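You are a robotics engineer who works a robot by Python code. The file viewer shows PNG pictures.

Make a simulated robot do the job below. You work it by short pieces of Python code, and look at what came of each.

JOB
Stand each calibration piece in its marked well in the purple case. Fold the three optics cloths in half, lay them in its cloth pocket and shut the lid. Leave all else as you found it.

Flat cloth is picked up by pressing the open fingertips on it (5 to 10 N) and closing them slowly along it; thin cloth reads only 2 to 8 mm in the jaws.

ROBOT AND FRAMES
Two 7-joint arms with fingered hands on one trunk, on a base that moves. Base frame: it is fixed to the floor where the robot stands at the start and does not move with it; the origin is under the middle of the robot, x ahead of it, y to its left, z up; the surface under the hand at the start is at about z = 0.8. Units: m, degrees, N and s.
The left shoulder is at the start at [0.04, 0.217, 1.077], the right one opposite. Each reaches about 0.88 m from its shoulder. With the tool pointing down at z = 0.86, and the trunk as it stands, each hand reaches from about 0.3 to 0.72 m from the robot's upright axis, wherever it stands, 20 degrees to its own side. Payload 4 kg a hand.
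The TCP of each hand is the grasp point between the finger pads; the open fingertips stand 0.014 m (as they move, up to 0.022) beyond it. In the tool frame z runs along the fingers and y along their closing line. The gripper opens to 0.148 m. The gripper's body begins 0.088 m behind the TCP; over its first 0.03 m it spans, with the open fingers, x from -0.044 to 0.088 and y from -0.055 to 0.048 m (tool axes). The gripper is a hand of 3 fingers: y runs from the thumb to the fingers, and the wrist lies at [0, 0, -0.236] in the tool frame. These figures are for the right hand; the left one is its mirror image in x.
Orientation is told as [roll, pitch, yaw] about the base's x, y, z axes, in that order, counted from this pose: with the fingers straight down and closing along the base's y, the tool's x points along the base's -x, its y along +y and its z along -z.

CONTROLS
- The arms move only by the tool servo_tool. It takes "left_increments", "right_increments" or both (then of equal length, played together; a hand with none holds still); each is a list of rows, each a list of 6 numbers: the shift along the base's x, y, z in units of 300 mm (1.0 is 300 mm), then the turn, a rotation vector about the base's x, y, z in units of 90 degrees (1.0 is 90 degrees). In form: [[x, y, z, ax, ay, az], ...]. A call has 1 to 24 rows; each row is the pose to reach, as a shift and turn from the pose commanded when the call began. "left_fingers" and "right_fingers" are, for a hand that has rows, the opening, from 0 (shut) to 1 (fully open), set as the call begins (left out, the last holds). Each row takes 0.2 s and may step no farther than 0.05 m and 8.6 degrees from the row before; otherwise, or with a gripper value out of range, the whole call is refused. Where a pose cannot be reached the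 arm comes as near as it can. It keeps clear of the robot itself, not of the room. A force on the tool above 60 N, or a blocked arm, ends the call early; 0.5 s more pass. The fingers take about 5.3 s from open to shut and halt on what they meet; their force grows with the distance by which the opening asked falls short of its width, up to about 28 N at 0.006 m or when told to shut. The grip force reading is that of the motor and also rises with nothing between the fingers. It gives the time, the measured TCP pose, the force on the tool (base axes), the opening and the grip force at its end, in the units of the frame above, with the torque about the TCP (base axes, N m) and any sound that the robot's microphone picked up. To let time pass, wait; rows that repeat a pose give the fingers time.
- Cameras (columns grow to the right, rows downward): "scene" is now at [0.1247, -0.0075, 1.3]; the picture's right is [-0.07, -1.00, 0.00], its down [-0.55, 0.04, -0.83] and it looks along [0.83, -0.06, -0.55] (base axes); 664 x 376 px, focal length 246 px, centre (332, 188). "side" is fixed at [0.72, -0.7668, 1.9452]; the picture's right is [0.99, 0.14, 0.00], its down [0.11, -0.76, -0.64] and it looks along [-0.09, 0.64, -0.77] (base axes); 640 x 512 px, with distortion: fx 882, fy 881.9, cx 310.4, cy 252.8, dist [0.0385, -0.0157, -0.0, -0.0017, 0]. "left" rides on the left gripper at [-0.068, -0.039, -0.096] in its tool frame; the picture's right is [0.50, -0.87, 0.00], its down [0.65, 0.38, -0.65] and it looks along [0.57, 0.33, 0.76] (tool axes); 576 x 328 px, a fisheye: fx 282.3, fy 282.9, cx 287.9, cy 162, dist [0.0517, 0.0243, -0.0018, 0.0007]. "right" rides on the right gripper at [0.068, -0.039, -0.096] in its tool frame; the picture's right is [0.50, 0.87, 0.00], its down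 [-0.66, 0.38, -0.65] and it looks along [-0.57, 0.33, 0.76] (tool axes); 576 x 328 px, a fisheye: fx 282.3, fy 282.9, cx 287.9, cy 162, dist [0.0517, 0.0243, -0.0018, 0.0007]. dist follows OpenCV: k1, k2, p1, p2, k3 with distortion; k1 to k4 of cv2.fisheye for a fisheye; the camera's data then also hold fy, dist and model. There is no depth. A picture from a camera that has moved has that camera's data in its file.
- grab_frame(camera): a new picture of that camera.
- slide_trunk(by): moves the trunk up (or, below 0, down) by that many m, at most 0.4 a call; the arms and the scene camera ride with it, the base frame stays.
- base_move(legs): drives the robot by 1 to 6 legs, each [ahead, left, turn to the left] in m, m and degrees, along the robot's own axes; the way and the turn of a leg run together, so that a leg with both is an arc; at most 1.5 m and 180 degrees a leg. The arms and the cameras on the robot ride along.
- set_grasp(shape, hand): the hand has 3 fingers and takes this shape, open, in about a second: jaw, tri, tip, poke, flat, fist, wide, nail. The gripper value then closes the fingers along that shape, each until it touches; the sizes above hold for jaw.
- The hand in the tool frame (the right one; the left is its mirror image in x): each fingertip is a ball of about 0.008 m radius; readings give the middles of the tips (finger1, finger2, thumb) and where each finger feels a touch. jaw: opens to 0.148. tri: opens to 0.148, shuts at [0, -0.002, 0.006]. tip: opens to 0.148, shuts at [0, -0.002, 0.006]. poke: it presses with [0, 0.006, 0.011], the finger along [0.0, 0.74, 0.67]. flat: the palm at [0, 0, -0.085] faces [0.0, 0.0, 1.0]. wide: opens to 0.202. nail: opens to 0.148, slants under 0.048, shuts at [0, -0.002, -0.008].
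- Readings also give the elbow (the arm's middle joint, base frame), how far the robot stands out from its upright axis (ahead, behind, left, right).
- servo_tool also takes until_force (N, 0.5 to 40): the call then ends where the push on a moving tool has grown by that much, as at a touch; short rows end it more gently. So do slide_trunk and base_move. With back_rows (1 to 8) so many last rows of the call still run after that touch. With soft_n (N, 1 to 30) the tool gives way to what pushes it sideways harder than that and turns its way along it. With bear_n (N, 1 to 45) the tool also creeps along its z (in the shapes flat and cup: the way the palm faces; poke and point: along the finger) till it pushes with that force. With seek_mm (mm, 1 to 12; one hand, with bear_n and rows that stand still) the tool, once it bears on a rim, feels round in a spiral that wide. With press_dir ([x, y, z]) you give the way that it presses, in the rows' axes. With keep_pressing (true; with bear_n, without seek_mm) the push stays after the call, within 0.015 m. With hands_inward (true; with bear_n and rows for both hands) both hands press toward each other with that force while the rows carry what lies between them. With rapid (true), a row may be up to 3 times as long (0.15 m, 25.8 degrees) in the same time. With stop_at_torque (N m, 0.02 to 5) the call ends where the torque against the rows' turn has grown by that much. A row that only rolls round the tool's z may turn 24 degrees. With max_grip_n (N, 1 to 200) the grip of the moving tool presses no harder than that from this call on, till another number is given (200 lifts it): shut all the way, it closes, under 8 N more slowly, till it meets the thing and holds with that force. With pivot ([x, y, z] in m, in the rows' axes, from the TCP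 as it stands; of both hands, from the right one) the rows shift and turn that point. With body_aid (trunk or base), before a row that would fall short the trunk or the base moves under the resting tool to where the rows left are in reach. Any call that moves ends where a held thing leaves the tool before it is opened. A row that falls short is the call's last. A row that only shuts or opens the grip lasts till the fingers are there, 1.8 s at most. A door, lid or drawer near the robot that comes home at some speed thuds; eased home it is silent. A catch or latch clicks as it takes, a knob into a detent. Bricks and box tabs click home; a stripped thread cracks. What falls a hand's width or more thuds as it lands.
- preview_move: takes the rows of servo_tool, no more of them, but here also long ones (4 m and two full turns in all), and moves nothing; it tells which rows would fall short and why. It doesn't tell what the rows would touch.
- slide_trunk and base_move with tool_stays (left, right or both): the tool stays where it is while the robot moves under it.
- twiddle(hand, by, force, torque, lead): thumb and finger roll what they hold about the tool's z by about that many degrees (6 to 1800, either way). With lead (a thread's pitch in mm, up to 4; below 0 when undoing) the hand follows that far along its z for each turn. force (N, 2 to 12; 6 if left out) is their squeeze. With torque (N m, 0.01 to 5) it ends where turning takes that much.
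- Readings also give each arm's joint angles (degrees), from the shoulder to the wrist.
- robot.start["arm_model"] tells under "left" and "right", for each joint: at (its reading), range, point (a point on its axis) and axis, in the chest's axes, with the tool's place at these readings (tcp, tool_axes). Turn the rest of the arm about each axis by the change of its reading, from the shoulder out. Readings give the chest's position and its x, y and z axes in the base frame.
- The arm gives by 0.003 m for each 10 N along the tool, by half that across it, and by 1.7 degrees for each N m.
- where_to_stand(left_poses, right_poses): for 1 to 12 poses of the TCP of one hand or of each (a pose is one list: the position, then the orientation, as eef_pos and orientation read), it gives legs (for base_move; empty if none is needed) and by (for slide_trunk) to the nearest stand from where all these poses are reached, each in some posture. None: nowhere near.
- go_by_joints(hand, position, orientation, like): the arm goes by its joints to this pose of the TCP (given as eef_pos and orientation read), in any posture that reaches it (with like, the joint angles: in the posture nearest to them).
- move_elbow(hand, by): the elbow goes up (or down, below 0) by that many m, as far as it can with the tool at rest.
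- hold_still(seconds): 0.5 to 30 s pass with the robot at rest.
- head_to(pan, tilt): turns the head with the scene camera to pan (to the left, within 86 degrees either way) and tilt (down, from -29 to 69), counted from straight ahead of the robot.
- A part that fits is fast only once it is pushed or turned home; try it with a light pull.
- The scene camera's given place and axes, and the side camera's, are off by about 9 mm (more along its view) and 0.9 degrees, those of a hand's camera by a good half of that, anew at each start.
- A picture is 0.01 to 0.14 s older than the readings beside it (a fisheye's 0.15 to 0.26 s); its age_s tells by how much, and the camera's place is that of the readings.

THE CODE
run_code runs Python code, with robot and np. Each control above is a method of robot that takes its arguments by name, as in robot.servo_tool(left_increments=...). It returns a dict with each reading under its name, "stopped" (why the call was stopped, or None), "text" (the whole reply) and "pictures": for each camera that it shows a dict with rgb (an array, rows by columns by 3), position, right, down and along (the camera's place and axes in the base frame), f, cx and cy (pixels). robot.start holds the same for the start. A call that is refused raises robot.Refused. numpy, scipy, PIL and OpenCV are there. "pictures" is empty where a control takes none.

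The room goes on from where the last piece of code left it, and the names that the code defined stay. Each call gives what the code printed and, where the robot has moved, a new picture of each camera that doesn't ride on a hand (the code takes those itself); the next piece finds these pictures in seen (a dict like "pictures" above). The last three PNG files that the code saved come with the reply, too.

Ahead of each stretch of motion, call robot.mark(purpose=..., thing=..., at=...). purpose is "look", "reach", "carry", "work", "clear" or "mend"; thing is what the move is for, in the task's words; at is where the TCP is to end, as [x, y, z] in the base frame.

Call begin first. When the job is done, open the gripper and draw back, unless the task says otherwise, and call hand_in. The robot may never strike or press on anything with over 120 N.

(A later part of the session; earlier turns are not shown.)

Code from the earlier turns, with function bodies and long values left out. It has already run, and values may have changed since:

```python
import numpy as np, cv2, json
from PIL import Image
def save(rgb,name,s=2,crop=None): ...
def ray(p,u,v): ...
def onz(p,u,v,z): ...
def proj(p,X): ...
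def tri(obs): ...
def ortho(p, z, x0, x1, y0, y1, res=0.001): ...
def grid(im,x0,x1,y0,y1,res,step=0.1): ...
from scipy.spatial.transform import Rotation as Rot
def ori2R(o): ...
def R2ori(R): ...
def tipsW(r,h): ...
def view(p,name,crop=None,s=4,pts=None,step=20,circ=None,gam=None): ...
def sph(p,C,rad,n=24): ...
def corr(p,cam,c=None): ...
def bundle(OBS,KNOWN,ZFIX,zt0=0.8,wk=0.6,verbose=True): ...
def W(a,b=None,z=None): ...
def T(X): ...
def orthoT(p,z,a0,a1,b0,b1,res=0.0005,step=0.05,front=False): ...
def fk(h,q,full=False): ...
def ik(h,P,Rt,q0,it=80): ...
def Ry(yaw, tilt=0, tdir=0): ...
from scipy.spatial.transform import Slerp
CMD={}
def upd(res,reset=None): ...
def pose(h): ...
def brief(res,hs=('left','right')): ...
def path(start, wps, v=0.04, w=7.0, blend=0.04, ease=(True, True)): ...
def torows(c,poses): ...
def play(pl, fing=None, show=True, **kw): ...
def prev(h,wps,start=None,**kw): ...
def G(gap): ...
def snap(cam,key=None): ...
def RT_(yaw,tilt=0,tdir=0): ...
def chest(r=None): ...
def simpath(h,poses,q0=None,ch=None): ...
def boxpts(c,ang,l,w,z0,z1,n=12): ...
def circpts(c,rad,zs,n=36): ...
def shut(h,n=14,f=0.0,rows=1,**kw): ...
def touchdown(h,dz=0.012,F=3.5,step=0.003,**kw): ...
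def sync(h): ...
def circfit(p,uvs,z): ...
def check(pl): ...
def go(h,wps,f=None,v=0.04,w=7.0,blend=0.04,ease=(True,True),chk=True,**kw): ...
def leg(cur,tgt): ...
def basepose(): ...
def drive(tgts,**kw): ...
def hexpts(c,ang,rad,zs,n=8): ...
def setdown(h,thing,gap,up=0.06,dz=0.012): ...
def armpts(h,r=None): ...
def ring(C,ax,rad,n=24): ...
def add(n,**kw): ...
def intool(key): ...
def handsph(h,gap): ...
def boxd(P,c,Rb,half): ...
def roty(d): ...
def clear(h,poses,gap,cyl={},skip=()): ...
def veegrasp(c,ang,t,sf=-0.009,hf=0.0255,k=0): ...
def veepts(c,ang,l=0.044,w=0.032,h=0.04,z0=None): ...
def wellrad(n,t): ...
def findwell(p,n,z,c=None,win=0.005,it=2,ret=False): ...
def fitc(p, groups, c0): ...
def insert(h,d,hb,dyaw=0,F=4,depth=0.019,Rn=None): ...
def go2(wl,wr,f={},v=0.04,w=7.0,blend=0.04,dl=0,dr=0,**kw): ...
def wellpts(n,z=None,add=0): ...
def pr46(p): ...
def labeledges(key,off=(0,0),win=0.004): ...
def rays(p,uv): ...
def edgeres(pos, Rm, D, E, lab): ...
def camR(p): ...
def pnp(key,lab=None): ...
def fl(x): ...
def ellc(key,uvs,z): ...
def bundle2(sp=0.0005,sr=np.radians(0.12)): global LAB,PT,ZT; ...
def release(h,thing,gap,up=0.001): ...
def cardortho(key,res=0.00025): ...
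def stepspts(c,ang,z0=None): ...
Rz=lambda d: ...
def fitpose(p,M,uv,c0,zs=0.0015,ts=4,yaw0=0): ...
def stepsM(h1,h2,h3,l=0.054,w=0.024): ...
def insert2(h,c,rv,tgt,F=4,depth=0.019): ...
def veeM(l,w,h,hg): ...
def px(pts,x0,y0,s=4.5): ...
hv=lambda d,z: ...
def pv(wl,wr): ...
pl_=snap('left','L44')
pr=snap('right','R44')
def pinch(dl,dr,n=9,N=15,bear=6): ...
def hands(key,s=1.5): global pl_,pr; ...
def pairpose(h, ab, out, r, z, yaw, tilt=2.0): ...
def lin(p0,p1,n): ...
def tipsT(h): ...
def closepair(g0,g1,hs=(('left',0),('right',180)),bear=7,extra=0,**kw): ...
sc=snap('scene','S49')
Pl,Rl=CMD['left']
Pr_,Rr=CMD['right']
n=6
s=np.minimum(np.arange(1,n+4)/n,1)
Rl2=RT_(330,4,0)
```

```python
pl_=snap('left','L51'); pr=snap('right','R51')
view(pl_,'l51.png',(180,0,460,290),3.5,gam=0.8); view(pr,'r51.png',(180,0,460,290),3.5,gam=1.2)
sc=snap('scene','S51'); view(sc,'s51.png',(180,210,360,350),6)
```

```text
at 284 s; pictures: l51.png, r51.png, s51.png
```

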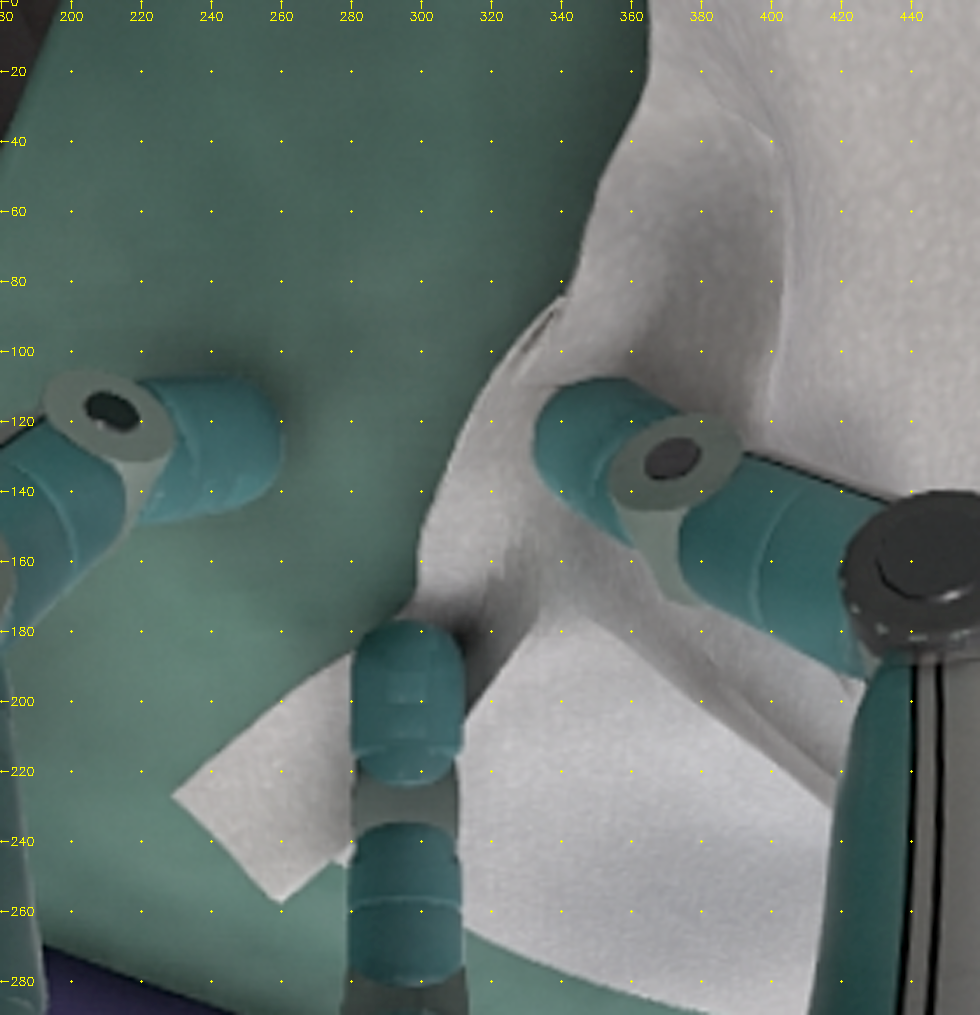

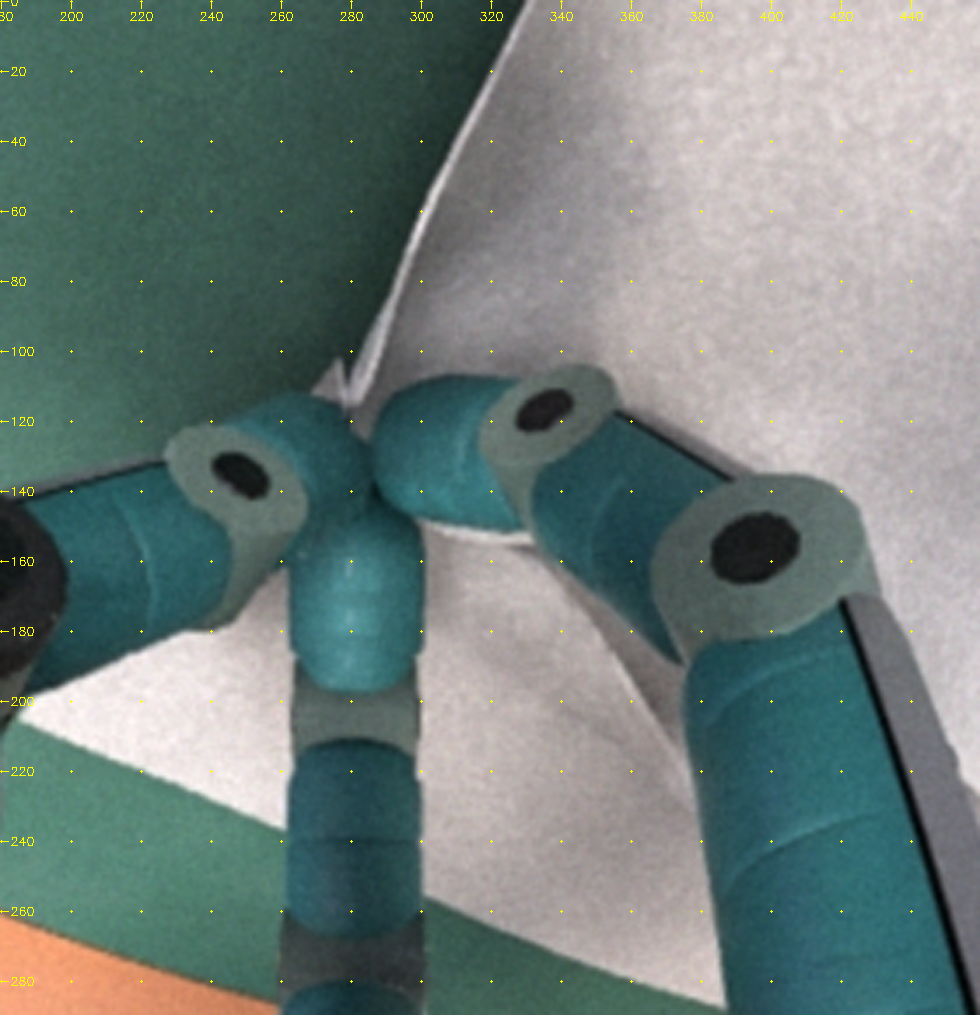

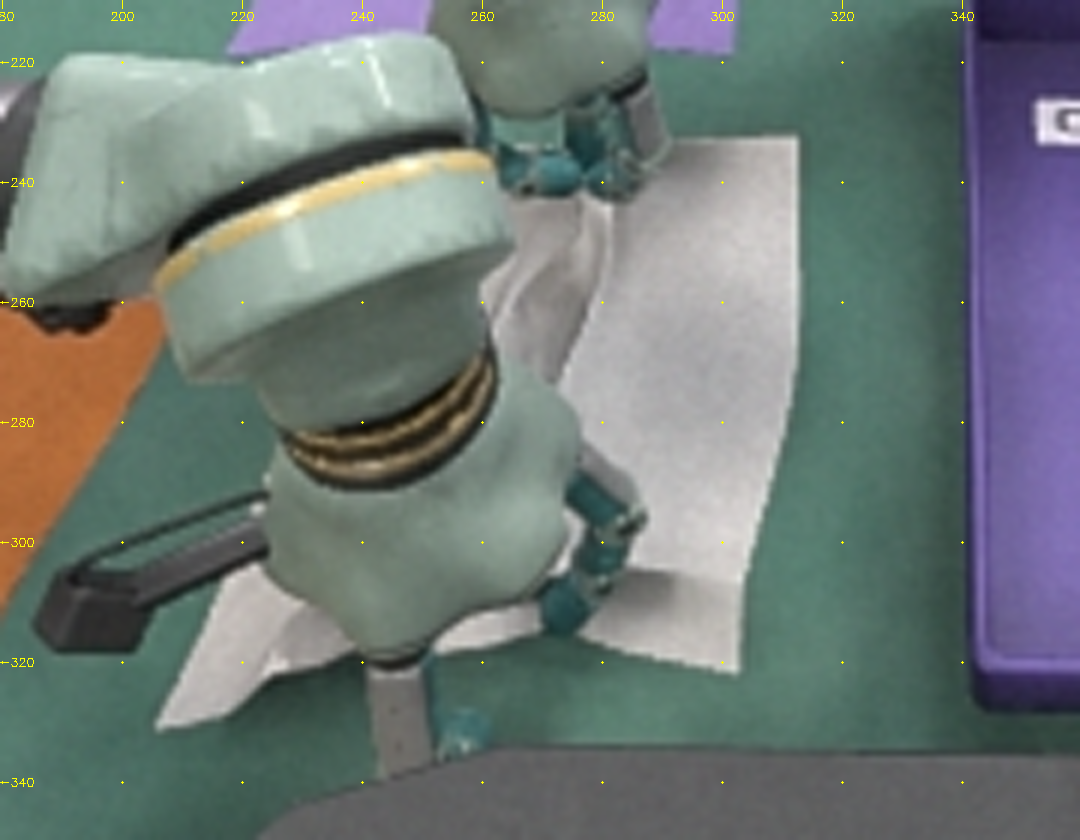

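```python
sync('right'); Pr_,Rr=CMD['right']
robot.mark(purpose='work',thing='white optics cloth',at=list(Pr_+[0,0,0.012]))
res=play({'right':[(Pr_+[0,0,0.006],Rr),(Pr_+[0,0,0.012],Rr)]}); brief(res,['left'])
sync('left'); Pl,Rl=CMD['left']
robot.mark(purpose='work',thing='white optics cloth',at=list(Pl+W(-0.008,0,0)))
s=np.minimum(np.arange(1,11)/7,1)
res=play({'left':[(Pl+W(-0.009,0,0)*k,Rl) for k in s]},{'left':0.0},bear_n=5); brief(res,['right'])
hands('52'); print(tipsT('left')); print(tipsT('right'))
```

```text
t 285.6 stopped: None base [1.2167, -0.5029, 160.4] chest z 1.1546
  right T [ 0.8005 -0.2177  0.8271] ori [-2.2, 0.1, -109.3] F [0.0, -0.5, 0.4] M [0.07, 0.01, 0.01] gap 0.0 grip 28.1
    q [89.2, -14.8, -109.6, 57.1, -107.3, 86.2, 45.9] elbow T [0.9316 0.0265 1.14  ] tips [[0.0091, 0.0061, 0.0068], [-0.006, 0.0049, 0.0035], [-0.0004, -0.0057, 0.0059]]
  > left_touch: [-, [0.0259, 0.01, 0.0151], -]
  > right joints allow a turn about the tool's z of: [130.0, -210.0]
t 285.6 stopped: None base [1.2167, -0.5029, 160.4] chest z 1.1546
  left T [ 1.0035 -0.218   0.8153] ori [1.8, -3.6, -49.4] F [-1.4, 0.0, 4.9] M [0.12, -0.02, 0.01] gap 0.0419 grip 0.1
    q [71.6, 39.3, -91.6, 135.2, -141.5, 110.4, 120.4] elbow T [ 0.9909 -0.4946  1.059 ] tips [[-0.0236, 0.0137, 0.0061], [0.0246, 0.0144, 0.0047], [0.0003, -0.0289, 0.005]]
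  > left_touch: [-, [0.0259, 0.01, 0.0151], -]
  > right joints allow a turn about the tool's z of: [130.0, -210.0]
t 288.5 stopped: None base [1.2167, -0.503, 160.5] chest z 1.1547
  left T [ 0.9963 -0.2187  0.8155] ori [1.9, -3.9, -49.5] F [3.6, -1.3, 6.5] M [0.1, 0.06, 0.0] gap 0.04 grip 0.0
    q [71.9, 39.4, -91.4, 133.4, -140.4, 110.0, 118.8] elbow T [ 0.9903 -0.4959  1.061 ] tips [[-0.0236, 0.0137, 0.0061], [0.0244, 0.0134, 0.0061], [-0.0004, -0.0267, 0.0064]]
  > left_mean force: [3.58, -1.19, 6.09]
  > left_touch: [-, [0.0253, 0.0072, 0.0149], -]
  > right_mean force: [0.02, -0.67, 0.15]
  > left joints allow a turn about the tool's z of: [320.0, -80.0]
t 288.5 stopped: None base [1.2167, -0.503, 160.5] chest z 1.1547
  right T [ 0.8005 -0.2178  0.8273] ori [-2.2, 0.1, -109.3] F [0.0, -0.6, -0.2] M [0.11, 0.01, 0.0] gap 0.0 grip 28.1
    q [89.1, -14.8, -109.6, 56.9, -107.3, 86.2, 45.8] elbow T [0.9319 0.0255 1.14  ] tips [[0.0091, 0.0061, 0.0068], [-0.006, 0.0049, 0.0035], [-0.0004, -0.0057, 0.0059]]
  > left_mean force: [3.58, -1.19, 6.09]
  > left_touch: [-, [0.0253, 0.0072, 0.0149], -]
  > right_mean force: [0.02, -0.67, 0.15]
  > left joints allow a turn about the tool's z of: [320.0, -80.0]
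[[ 1.024  -0.2186  0.8115]
 [ 0.9824 -0.1949  0.8082]
 [ 0.9839 -0.242   0.8083]]
[[ 0.8063 -0.2086  0.8203]
 [ 0.8053 -0.2238  0.8236]
 [ 0.7946 -0.2182  0.8216]]
at 289 s; pictures: scene, side, h52.png
```

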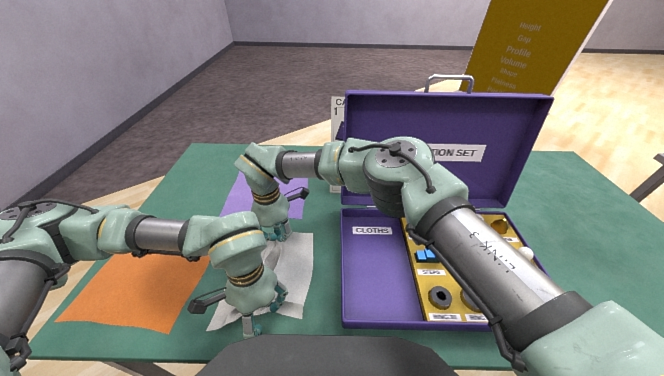

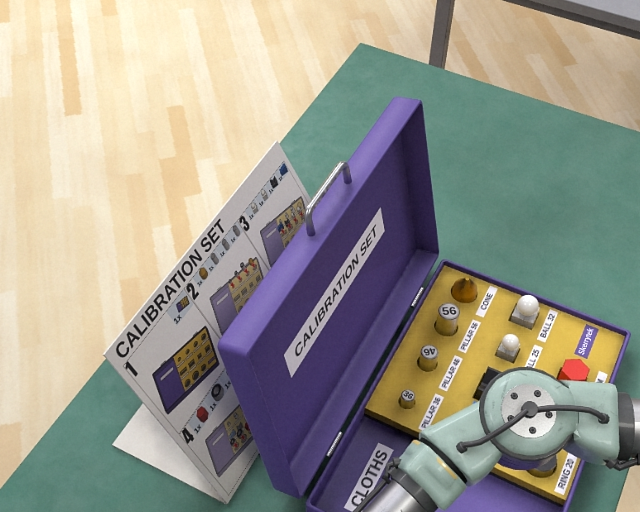

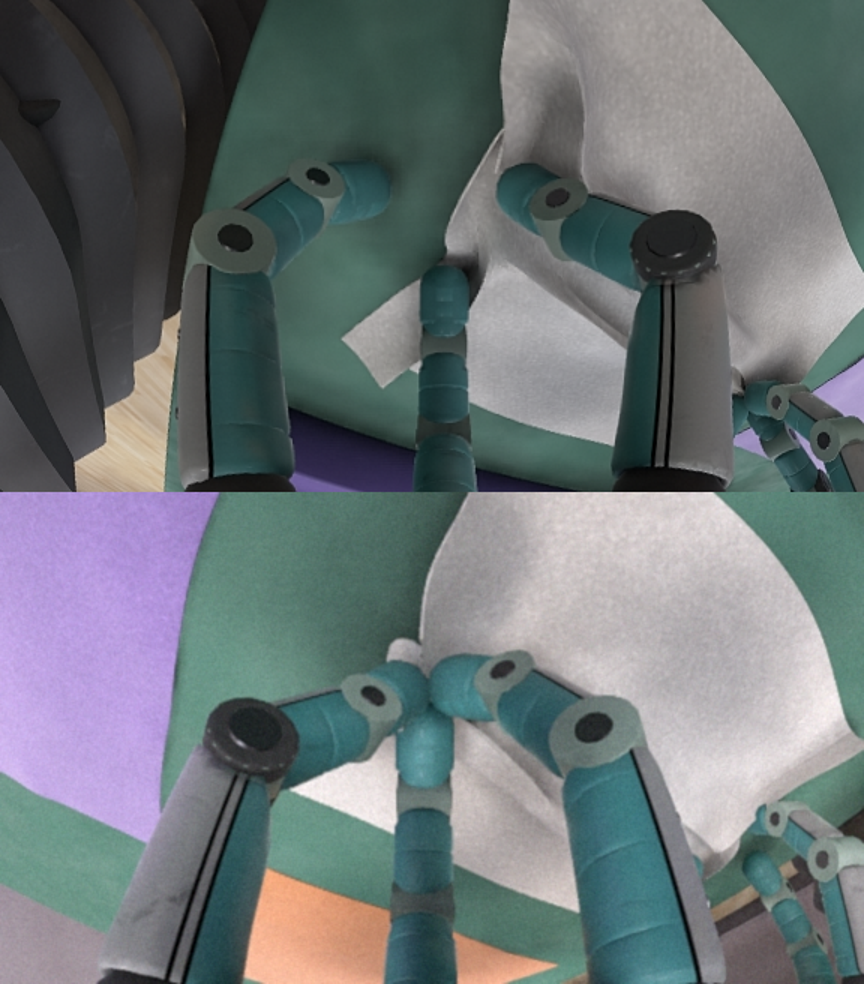

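```python
sync('right'); Pr_,Rr=CMD['right']
robot.mark(purpose='mend',thing='white optics cloth',at=list(Pr_+W(-0.022,0,0.008)))
res=play({'right':lin(CMD['right'],(Pr_+W(-0.022,0,0.008),Rr),4)},until_force=4); brief(res,['left'])
hands('53')
sc=snap('scene','S53')
Image.fromarray(np.hstack([orthoT(p,0.80,0.72,1.08,-0.39,-0.04,0.0008,front=True) for p in(sc,pl_,pr)])).save('o53.png')
```

```text
t 290.7 stopped: None base [1.2167, -0.503, 160.5] chest z 1.1546
  right T [ 0.7777 -0.2179  0.8349] ori [-2.1, 0.1, -109.3] F [1.5, -1.6, -0.5] M [0.15, -0.01, 0.02] gap 0.0 grip 27.7
    q [89.0, -16.9, -109.7, 48.5, -105.5, 87.9, 38.5] elbow T [0.9363 0.0133 1.139 ] tips [[0.0091, 0.0061, 0.0068], [-0.006, 0.0049, 0.0035], [-0.0004, -0.0057, 0.0059]]
  > left_touch: [-, [0.026, 0.0103, 0.0151], -]
  > right joints allow a turn about the tool's z of: [140.0, -210.0]
t 290.7 stopped: None base [1.2167, -0.503, 160.5] chest z 1.1546
  left T [ 0.9951 -0.2187  0.816 ] ori [1.8, -3.7, -49.4] F [0.1, -1.2, 5.6] M [0.09, 0.06, -0.03] gap 0.0406 grip 0.0
    q [72.0, 39.3, -91.4, 133.4, -140.6, 110.1, 118.8] elbow T [ 0.99  -0.495  1.062] tips [[-0.0236, 0.0137, 0.0061], [0.0239, 0.0137, 0.0061], [0.0, -0.0293, 0.0063]]
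  > left_touch: [-, [0.026, 0.0103, 0.0151], -]
  > right joints allow a turn about the tool's z of: [140.0, -210.0]
at 291 s; pictures: scene, side, h53.png, o53.png
```

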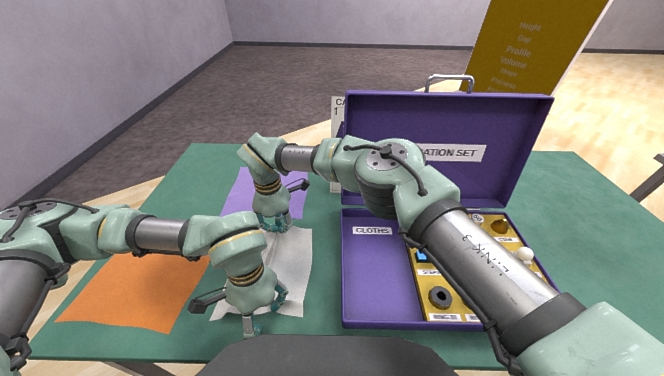

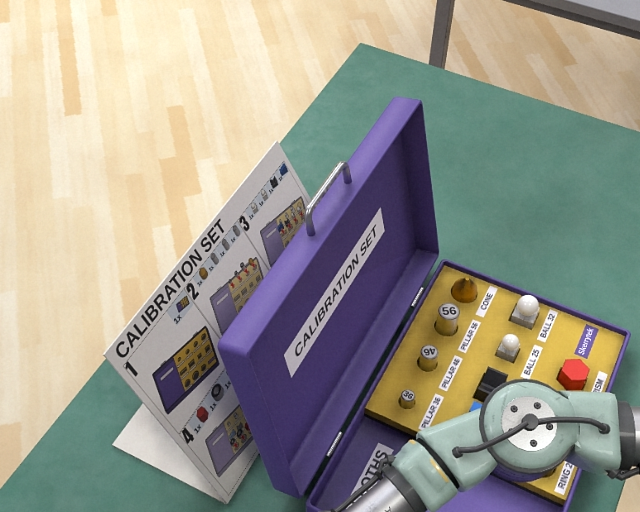

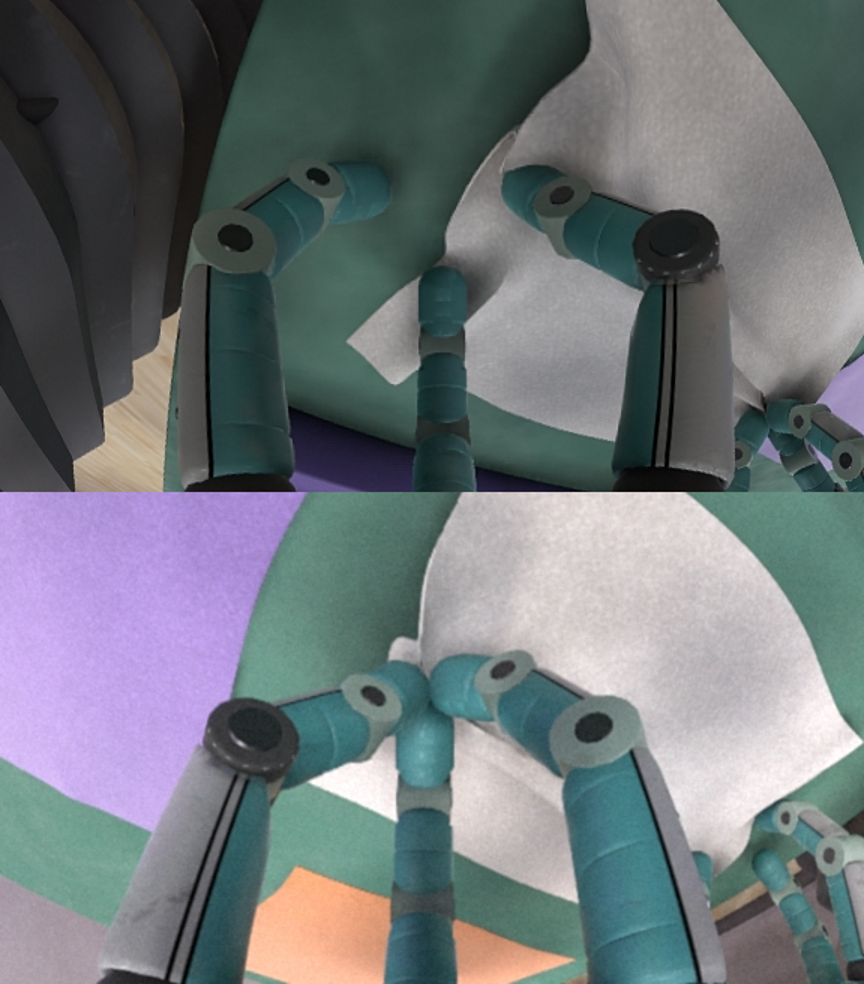

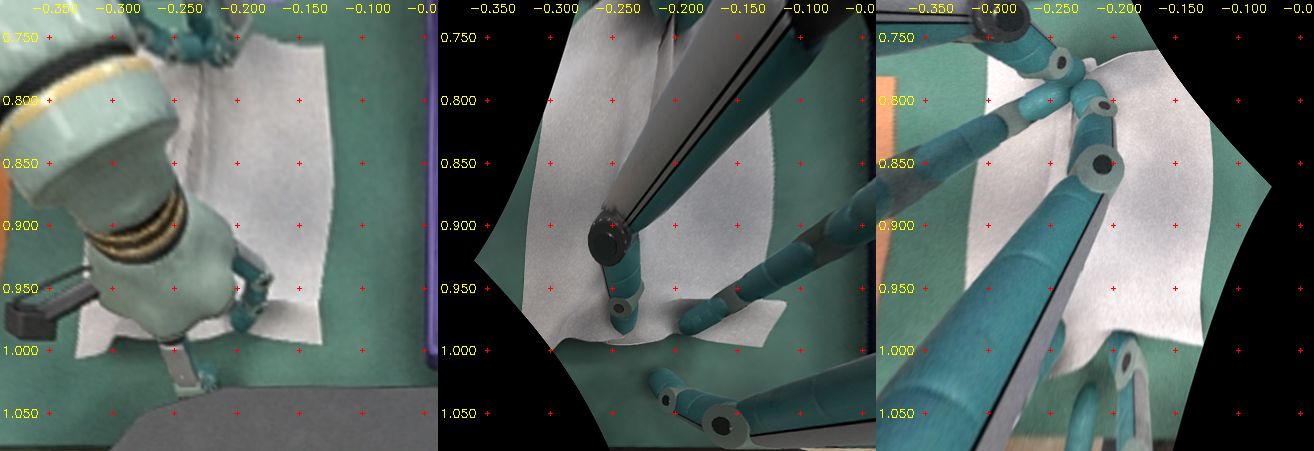

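```python
sync('left'); Pl,Rl=CMD['left']
pL=pairpose('left',(0.962,-0.222),0,0.043,0.8115,330,3.0)
robot.mark(purpose='mend',thing='white optics cloth',at=list(pL[0]))
res=go('left',[(Pl+[0,0,0.025],Rl),(pL[0]+[0,0,0.03],pL[1])],f=G(0.07),v=0.008,blend=0.01)
hands('54')
sc=snap('scene','S54')
Image.fromarray(np.hstack([orthoT(p,0.80,0.72,1.08,-0.39,-0.04,0.0008,front=True) for p in(sc,pl_,pr)])).save('o54.png')
```

```text
t 292.8 stopped: None base [1.2167, -0.503, 160.5] chest z 1.1546
  left T [ 0.9831 -0.2217  0.8467] ori [1.7, -2.6, -49.4] F [-0.3, -0.2, -0.5] M [0.02, -0.06, 0.02] gap 0.0688 grip 0.1
    q [75.7, 40.2, -88.6, 134.0, -137.0, 111.9, 117.3] elbow T [ 0.9872 -0.4991  1.082 ] tips [[-0.0373, 0.0204, 0.0055], [0.0365, 0.0222, 0.0061], [0.0004, -0.0428, 0.005]]
  > left joints allow a turn about the tool's z of: [320.0, -80.0]
at 293 s; pictures: scene, side, h54.png, o54.png
```

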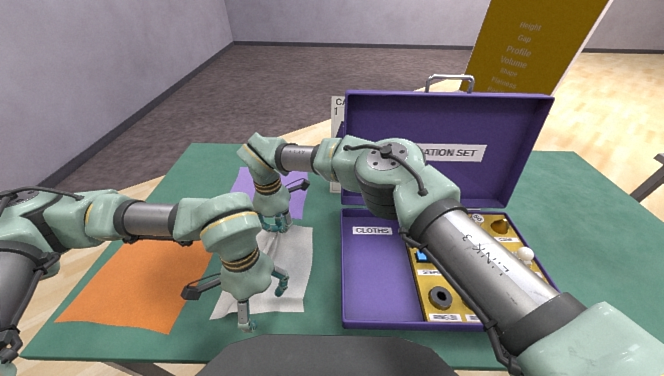

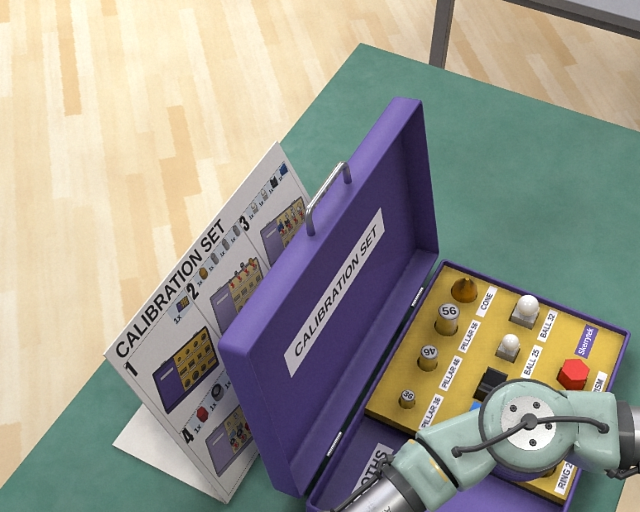

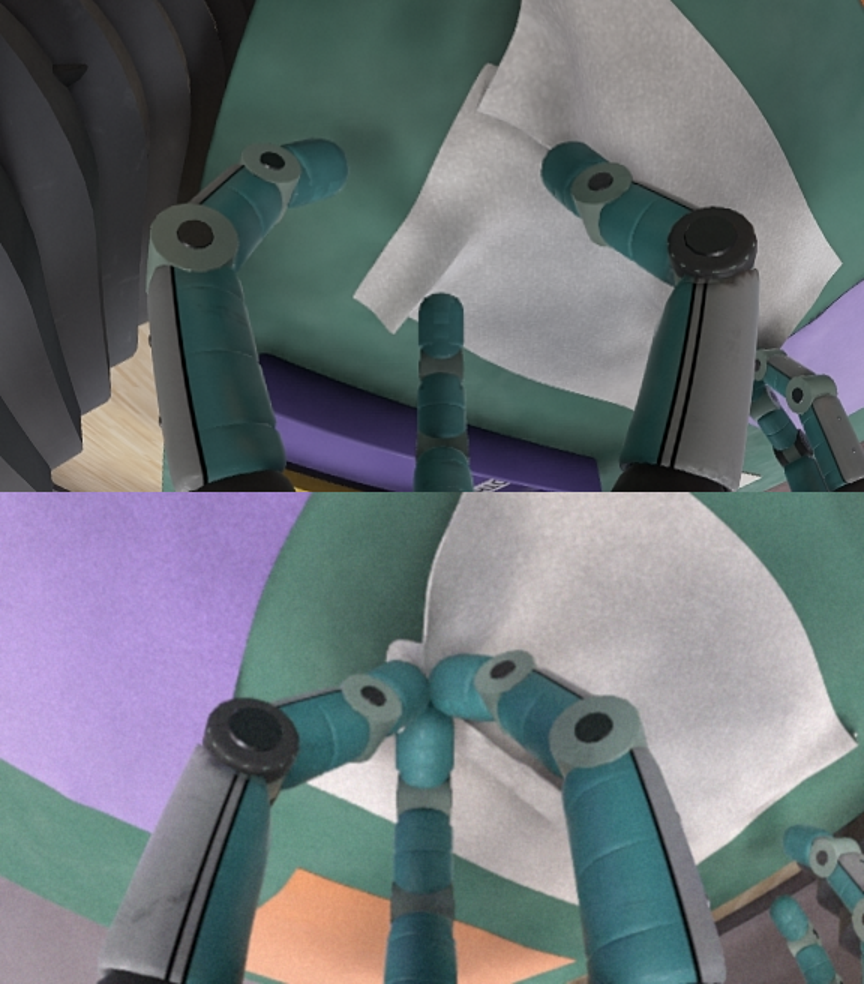

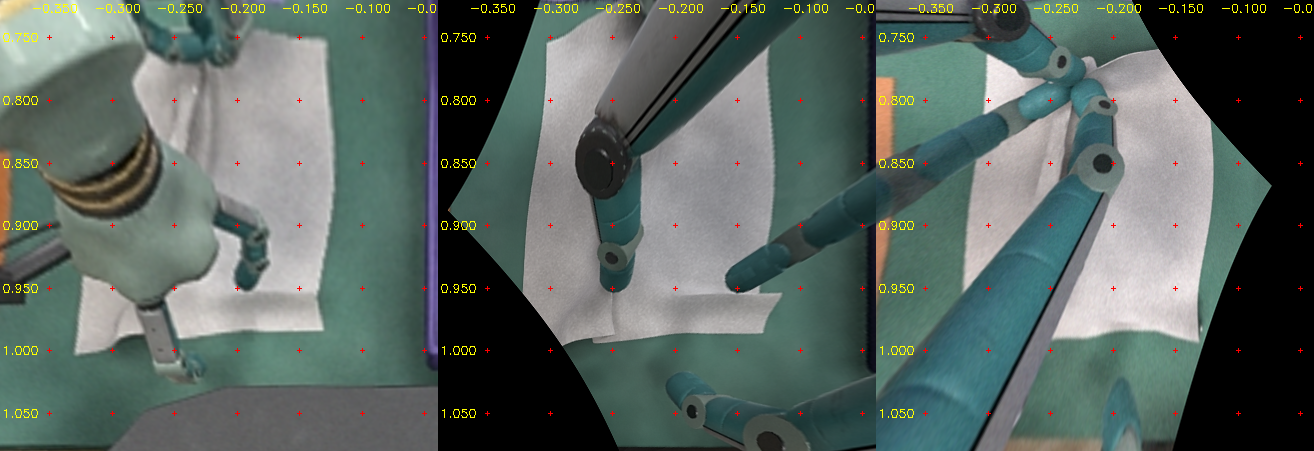

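```python
sync('left'); sync('right'); Pl,Rl=CMD['left']; Pr_,Rr=CMD['right']
pL=pairpose('left',(0.938,-0.259),0,0.0266,0.8115,90,4.0)
pR=pairpose('right',(0.784,-0.218),180,0.008,0.8135,270,4.0)
robot.mark(purpose='mend',thing='white optics cloth',at=list(pL[0]))
wl=[(Pl+W(0,-0.01,0.002),RT_(250)),(Pl+W(0,-0.02,0.002),RT_(170)),(pL[0]+[0,0,0.025],pL[1]),pL]
rl=path(CMD['left'],wl,v=0.012,w=8.3,blend=0.01)
rr=[CMD['right']]*(len(rl)-4)+lin(CMD['right'],pR,4)
print(len(rl)); check({'left':rl,'right':rr})
res=play({'left':rl,'right':rr},{'left':G(0.037)})
hands('55'); print(tipsT('left')); print(tipsT('right'))
sc=snap('scene','S55')
Image.fromarray(np.hstack([orthoT(p,0.80,0.72,1.08,-0.39,-0.04,0.0008,front=True) for p in(sc,pl_,pr)])).save('o55.png')
```

```text
33
Traceback (most recent call last):
  File "code108", line 9, in <module>
    print(len(rl)); check({'left':rl,'right':rr})
                    ~~~~~^^^^^^^^^^^^^^^^^^^^^^^^
  File "code19", line 5, in check
    if 'every row is in reach' not in t: raise RuntimeError('NOT MOVED: '+t)
                                         ^^^^^^^^^^^^^^^^^^^^^^^^^^^^^^^^^^^
RuntimeError: NOT MOVED: left hand would fall short: row 17, 18, 19, 20, 21, 22, 23, 24 (row 17: joint 5, 7 at its end (1 is at the shoulder); short by 0.001 m and 86.0 degrees; another posture of the arm reaches the last pose; with body_aid the robot looks for a place from which the rows are in reach)
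left fingertips at the last pose, as now bent (base frame): [[0.803, -0.52, 0.811], [0.777, -0.59, 0.811], [0.851, -0.577, 0.815]]
right fingertips at the last pose, as now bent (base frame): [[0.672, -0.46, 0.812], [0.666, -0.474, 0.816], [0.658, -0.464, 0.814]]
at 293 s; pictures: scene, side
```

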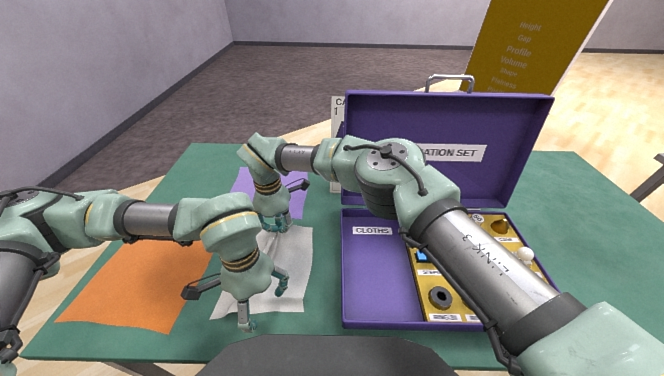

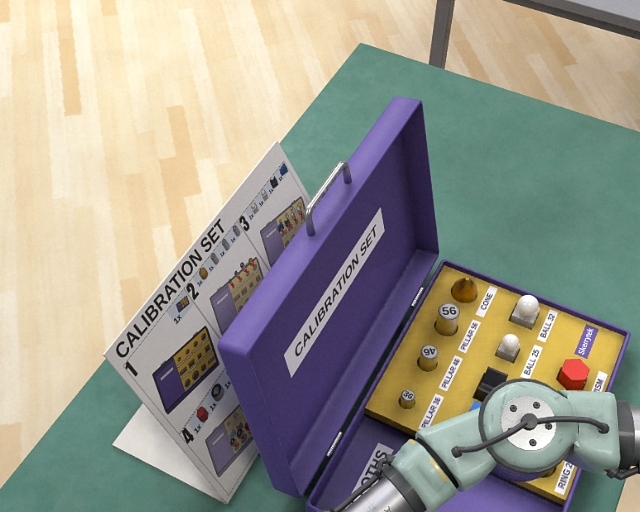

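```python
def unwrap(rows):
    rows=np.array(rows,float); prev_=np.zeros(3)
    for r in rows:
        v=r[3:]; n=np.linalg.norm(v)
        if n>1e-6:
            alt=v-v/n*4
            if np.linalg.norm(alt-prev_)<np.linalg.norm(v-prev_): r[3:]=alt
        prev_=r[3:].copy()
    return rows.tolist()
def check(pl):
    n=max(len(v) for v in pl.values()); idx=np.unique(np.linspace(0,n-1,min(24,n)).round().astype(int))
    t=robot.preview_move(**{h+'_increments':unwrap(torows(CMD[h],[v[min(i,len(v)-1)] for i in idx])) for h,v in pl.items()})['text']
    if 'every row is in reach' not in t: raise RuntimeError('NOT MOVED: '+t)
check({'left':rl,'right':rr})
res=play({'left':rl,'right':rr},{'left':G(0.037)})
hands('55'); print(tipsT('left')); print(tipsT('right'))
sc=snap('scene','S55')
Image.fromarray(np.hstack([orthoT(p,0.80,0.72,1.08,-0.39,-0.04,0.0008,front=True) for p in(sc,pl_,pr)])).save('o55.png')
```

```text
t 301.4 stopped: None base [1.2167, -0.503, 160.5] chest z 1.1552
  left T [ 0.9511 -0.2594  0.8182] ori [-4.0, -0.3, 70.3] F [-0.8, -0.5, 0.3] M [0.08, -0.13, 0.04] gap 0.0365 grip 0.1
    q [101.0, 38.9, -126.7, 126.2, -116.9, 71.9, -114.8] elbow T [ 0.9793 -0.4977  1.196 ] tips [[-0.023, 0.0128, 0.0061], [0.0227, 0.0129, 0.0062], [0.0001, -0.0261, 0.0062]]
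  right T [ 0.781  -0.2181  0.8215] ori [-3.8, -0.3, -109.4] F [-0.8, -0.6, 4.9] M [0.04, 0.05, 0.02] gap 0.0 grip 27.9
    q [88.0, -15.8, -110.1, 52.2, -107.6, 84.8, 43.3] elbow T [0.9339 0.0199 1.134 ] tips [[0.0091, 0.0061, 0.0068], [-0.006, 0.0049, 0.0035], [-0.0004, -0.0057, 0.0059]]
  > left joints allow a turn about the tool's z of: [60.0, -330.0]
  > right joints allow a turn about the tool's z of: [130.0, -210.0]
[[ 0.9389 -0.2363  0.8113]
 [ 0.9386 -0.282   0.811 ]
 [ 0.9776 -0.2596  0.8138]]
[[ 0.7866 -0.209   0.8143]
 [ 0.7857 -0.2241  0.8177]
 [ 0.7749 -0.2185  0.816 ]]
at 304 s; pictures: scene, side, h55.png, o55.png
```

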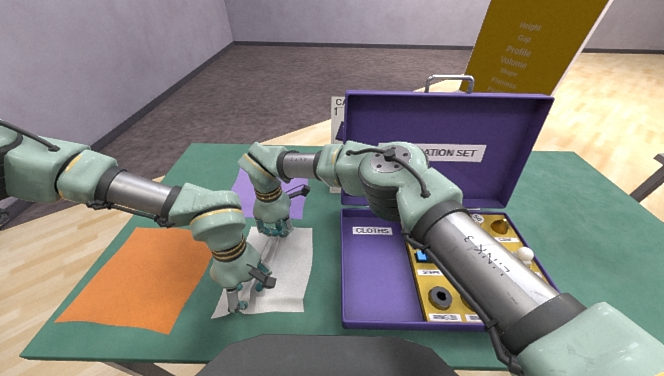

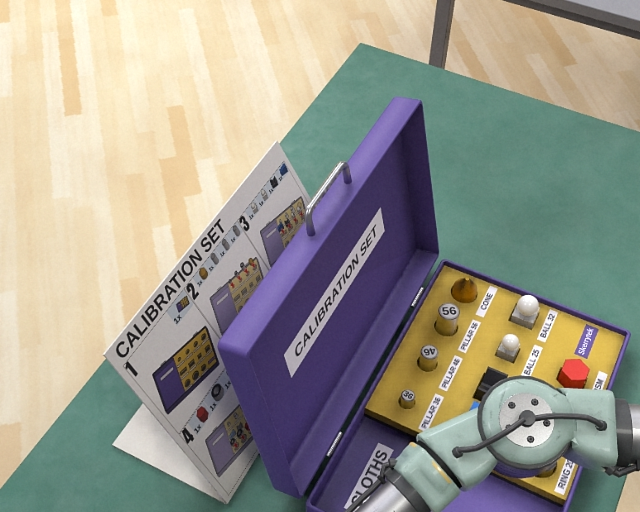

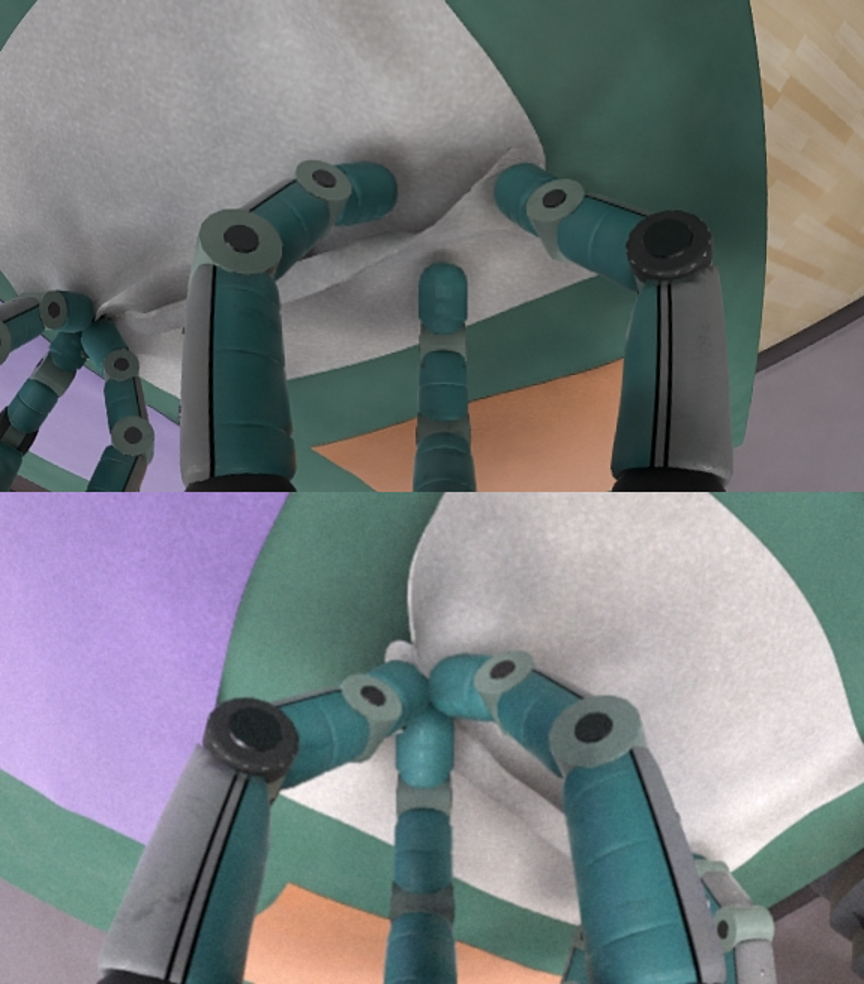

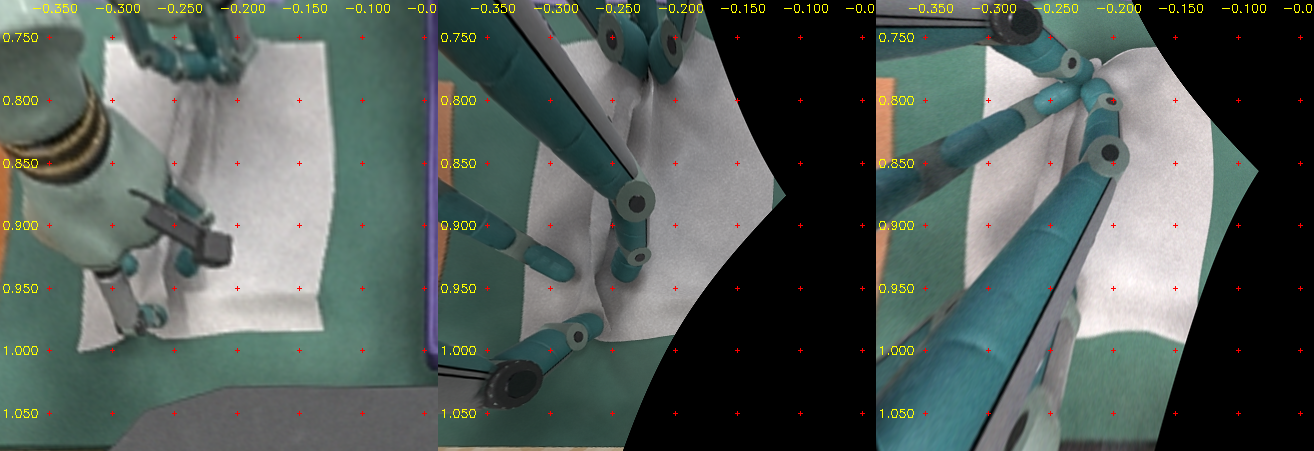

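```python
robot.mark(purpose='mend',thing='white optics cloth',at=list(pose('right')[0]+W(-0.022,0,-0.004)))
sync('left'); sync('right')
res=play({'left':[CMD['left']]*3},bear_n=5)
def spreadrows(h,out,g0,g1,n,shift=(0,0,0)):
    P,R=CMD[h]; u=W(np.cos(np.radians(out)),np.sin(np.radians(out)),0); zt=R[:,2]; u=u-zt*(u@zt); u/=np.linalg.norm(u)
    m=abs(g1-g0)/0.0056
    return [(P+(u*(g1-g0)/4+np.array(shift))*min(1,(i+1)/m),R) for i in range(n)]
sync('left'); sync('right')
res=play({'left':spreadrows('left',0,0.037,0.104,16,W(0,0.012,0)),'right':spreadrows('right',180,0,0.090,16)},{'left':G(0.104),'right':G(0.090)},bear_n=4.5)
hands('56'); print(tipsT('left')); print(tipsT('right'))
def orth3(key,a0=0.72,a1=1.08,b0=-0.39,b1=-0.04,res=0.0008,z=0.80):
    global sc
    sc=snap('scene','S'+key)
    Image.fromarray(np.hstack([orthoT(p,z,a0,a1,b0,b1,res,front=True) for p in(sc,pl_,pr)])).save('o'+key+'.png')
orth3('56')
```

```text
t 305.3 stopped: None base [1.2167, -0.503, 160.5] chest z 1.1552
  left T [ 0.9511 -0.2591  0.8156] ori [-3.9, -0.2, 70.3] F [-0.6, -1.8, 5.5] M [0.11, 0.1, 0.04] gap 0.0368 grip 0.0
    q [100.7, 38.8, -126.8, 126.1, -117.3, 71.8, -114.5] elbow T [ 0.979  -0.4967  1.194 ] tips [[-0.023, 0.0128, 0.0061], [0.0227, 0.0129, 0.0062], [0.0001, -0.0261, 0.0062]]
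  > left_mean force: [-0.48, -0.86, 1.67]
  > right_mean force: [-0.91, -0.67, 4.98]
  > left joints allow a turn about the tool's z of: [60.0, -330.0]
t 309.5 stopped: None base [1.2167, -0.5029, 160.5] chest z 1.1552
  left T [ 0.968  -0.2474  0.8164] ori [-3.9, 0.0, 70.5] F [-1.0, 0.0, 3.5] M [0.07, -0.01, 0.08] gap 0.1024 grip 0.0
    q [99.9, 37.3, -126.1, 129.2, -119.7, 72.8, -109.3] elbow T [ 0.9728 -0.4883  1.1909] tips [[-0.054, 0.0305, 0.0054], [0.0512, 0.0287, 0.0054], [-0.0004, -0.0601, 0.0067]]
  right T [ 0.7601 -0.218   0.8171] ori [-3.8, 0.1, -110.0] F [3.1, -1.8, 4.1] M [0.26, -0.14, -0.1] gap 0.0902 grip 0.1
    q [86.2, -19.2, -110.8, 41.1, -106.1, 86.1, 35.6] elbow T [ 0.9432 -0.0002  1.123 ] tips [[0.0452, 0.026, 0.006], [-0.0464, 0.0271, 0.0056], [-0.0002, -0.0525, 0.0062]]
  > left joints allow a turn about the tool's z of: [70.0, -320.0]
  > right joints allow a turn about the tool's z of: [140.0, -200.0]
[[ 0.9379 -0.1934  0.8089]
 [ 0.9397 -0.2986  0.8091]
 [ 1.0284 -0.247   0.8138]]
[[ 0.786  -0.173   0.8095]
 [ 0.7863 -0.2646  0.8096]
 [ 0.7073 -0.2177  0.8144]]
at 309 s; pictures: scene, side, h56.png, o56.png
```

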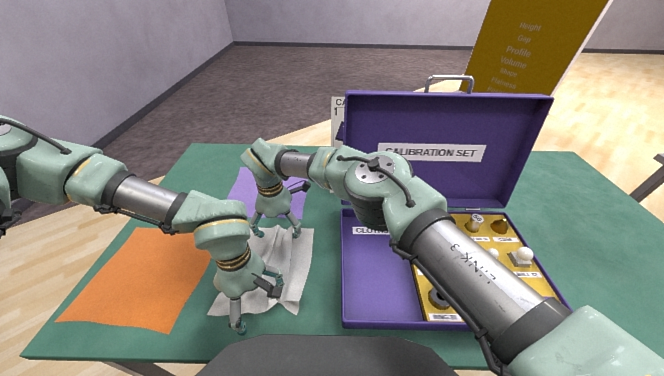

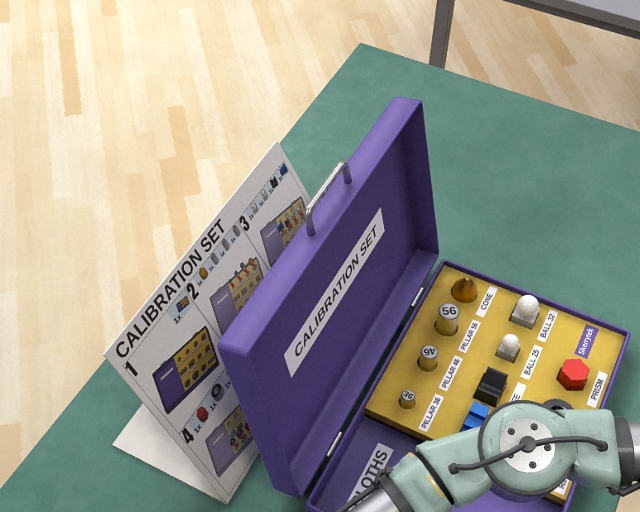

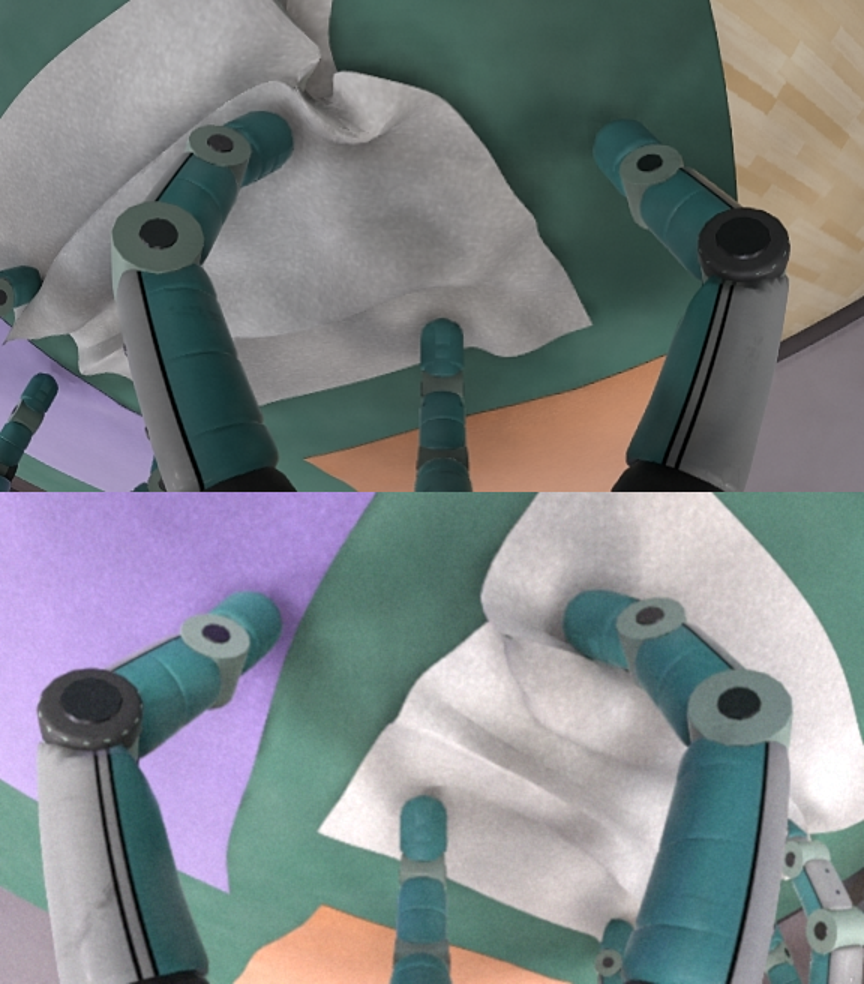

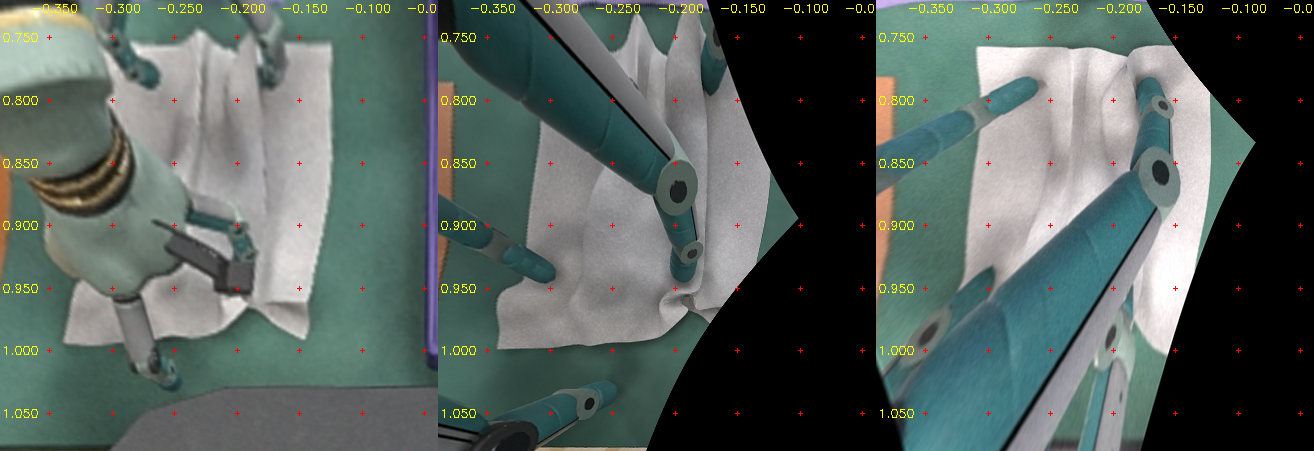

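```python
def cornerpose(c,inw,yaw,r,z,d0=0.010,tilt=1.5):
    # c: cloth corner (a,b); inw: direction of the inward diagonal; z: height of the tips' middles
    R=RT_(yaw,tilt,inw); u=np.array([np.cos(np.radians(inw)),np.sin(np.radians(inw))]); q=np.array(c)+u*d0
    return W(q[0],q[1],z)-R[:,2]*0.006,R
sync('left'); sync('right'); Pl,Rl=CMD['left']; Pr_,Rr=CMD['right']
pL=cornerpose((0.99,-0.145),225,75,0.042,0.811); pR=cornerpose((0.756,-0.124),315,285,0.042,0.811)
robot.mark(purpose='mend',thing='white optics cloth',at=list(pR[0]))
res=go2([(Pl+[0,0,0.04],Rl),(pL[0]+[0,0,0.045],pL[1])],[(Pr_+[0,0,0.04],Rr),(pR[0]+[0,0,0.045],pR[1])],{'left':G(0.068),'right':G(0.068)},v=0.02,blend=0.02)
hands('57'); orth3('57')
```

```text
rows 9 least hand distance 0.210
t 311.8 stopped: None base [1.2167, -0.503, 160.5] chest z 1.1551
  left T [ 0.9833 -0.1513  0.8614] ori [0.4, 1.2, 55.5] F [-0.5, -0.6, 0.3] M [0.11, -0.08, 0.04] gap 0.0688 grip 0.1
    q [103.6, 20.3, -118.6, 132.8, -119.1, 77.1, -105.7] elbow T [ 0.9314 -0.3894  1.225 ] tips [[-0.0354, 0.021, 0.0041], [0.0356, 0.0198, 0.0061], [-0.0003, -0.0425, 0.006]]
  right T [ 0.7619 -0.1306  0.8607] ori [0.4, -1.6, -94.2] F [-0.1, -1.0, 0.0] M [0.16, 0.0, 0.01] gap 0.0675 grip 0.0
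    q [93.3, -2.5, -109.0, 62.5, -102.3, 87.6, 21.5] elbow T [0.9134 0.1017 1.167 ] tips [[0.036, 0.0215, 0.0063], [-0.0356, 0.0204, 0.0068], [0.0001, -0.0416, 0.0061]]
  > left joints allow a turn about the tool's z of: [80.0, -320.0]
  > right joints allow a turn about the tool's z of: [170.0, -190.0]
at 312 s; pictures: scene, side, h57.png, o57.png
```

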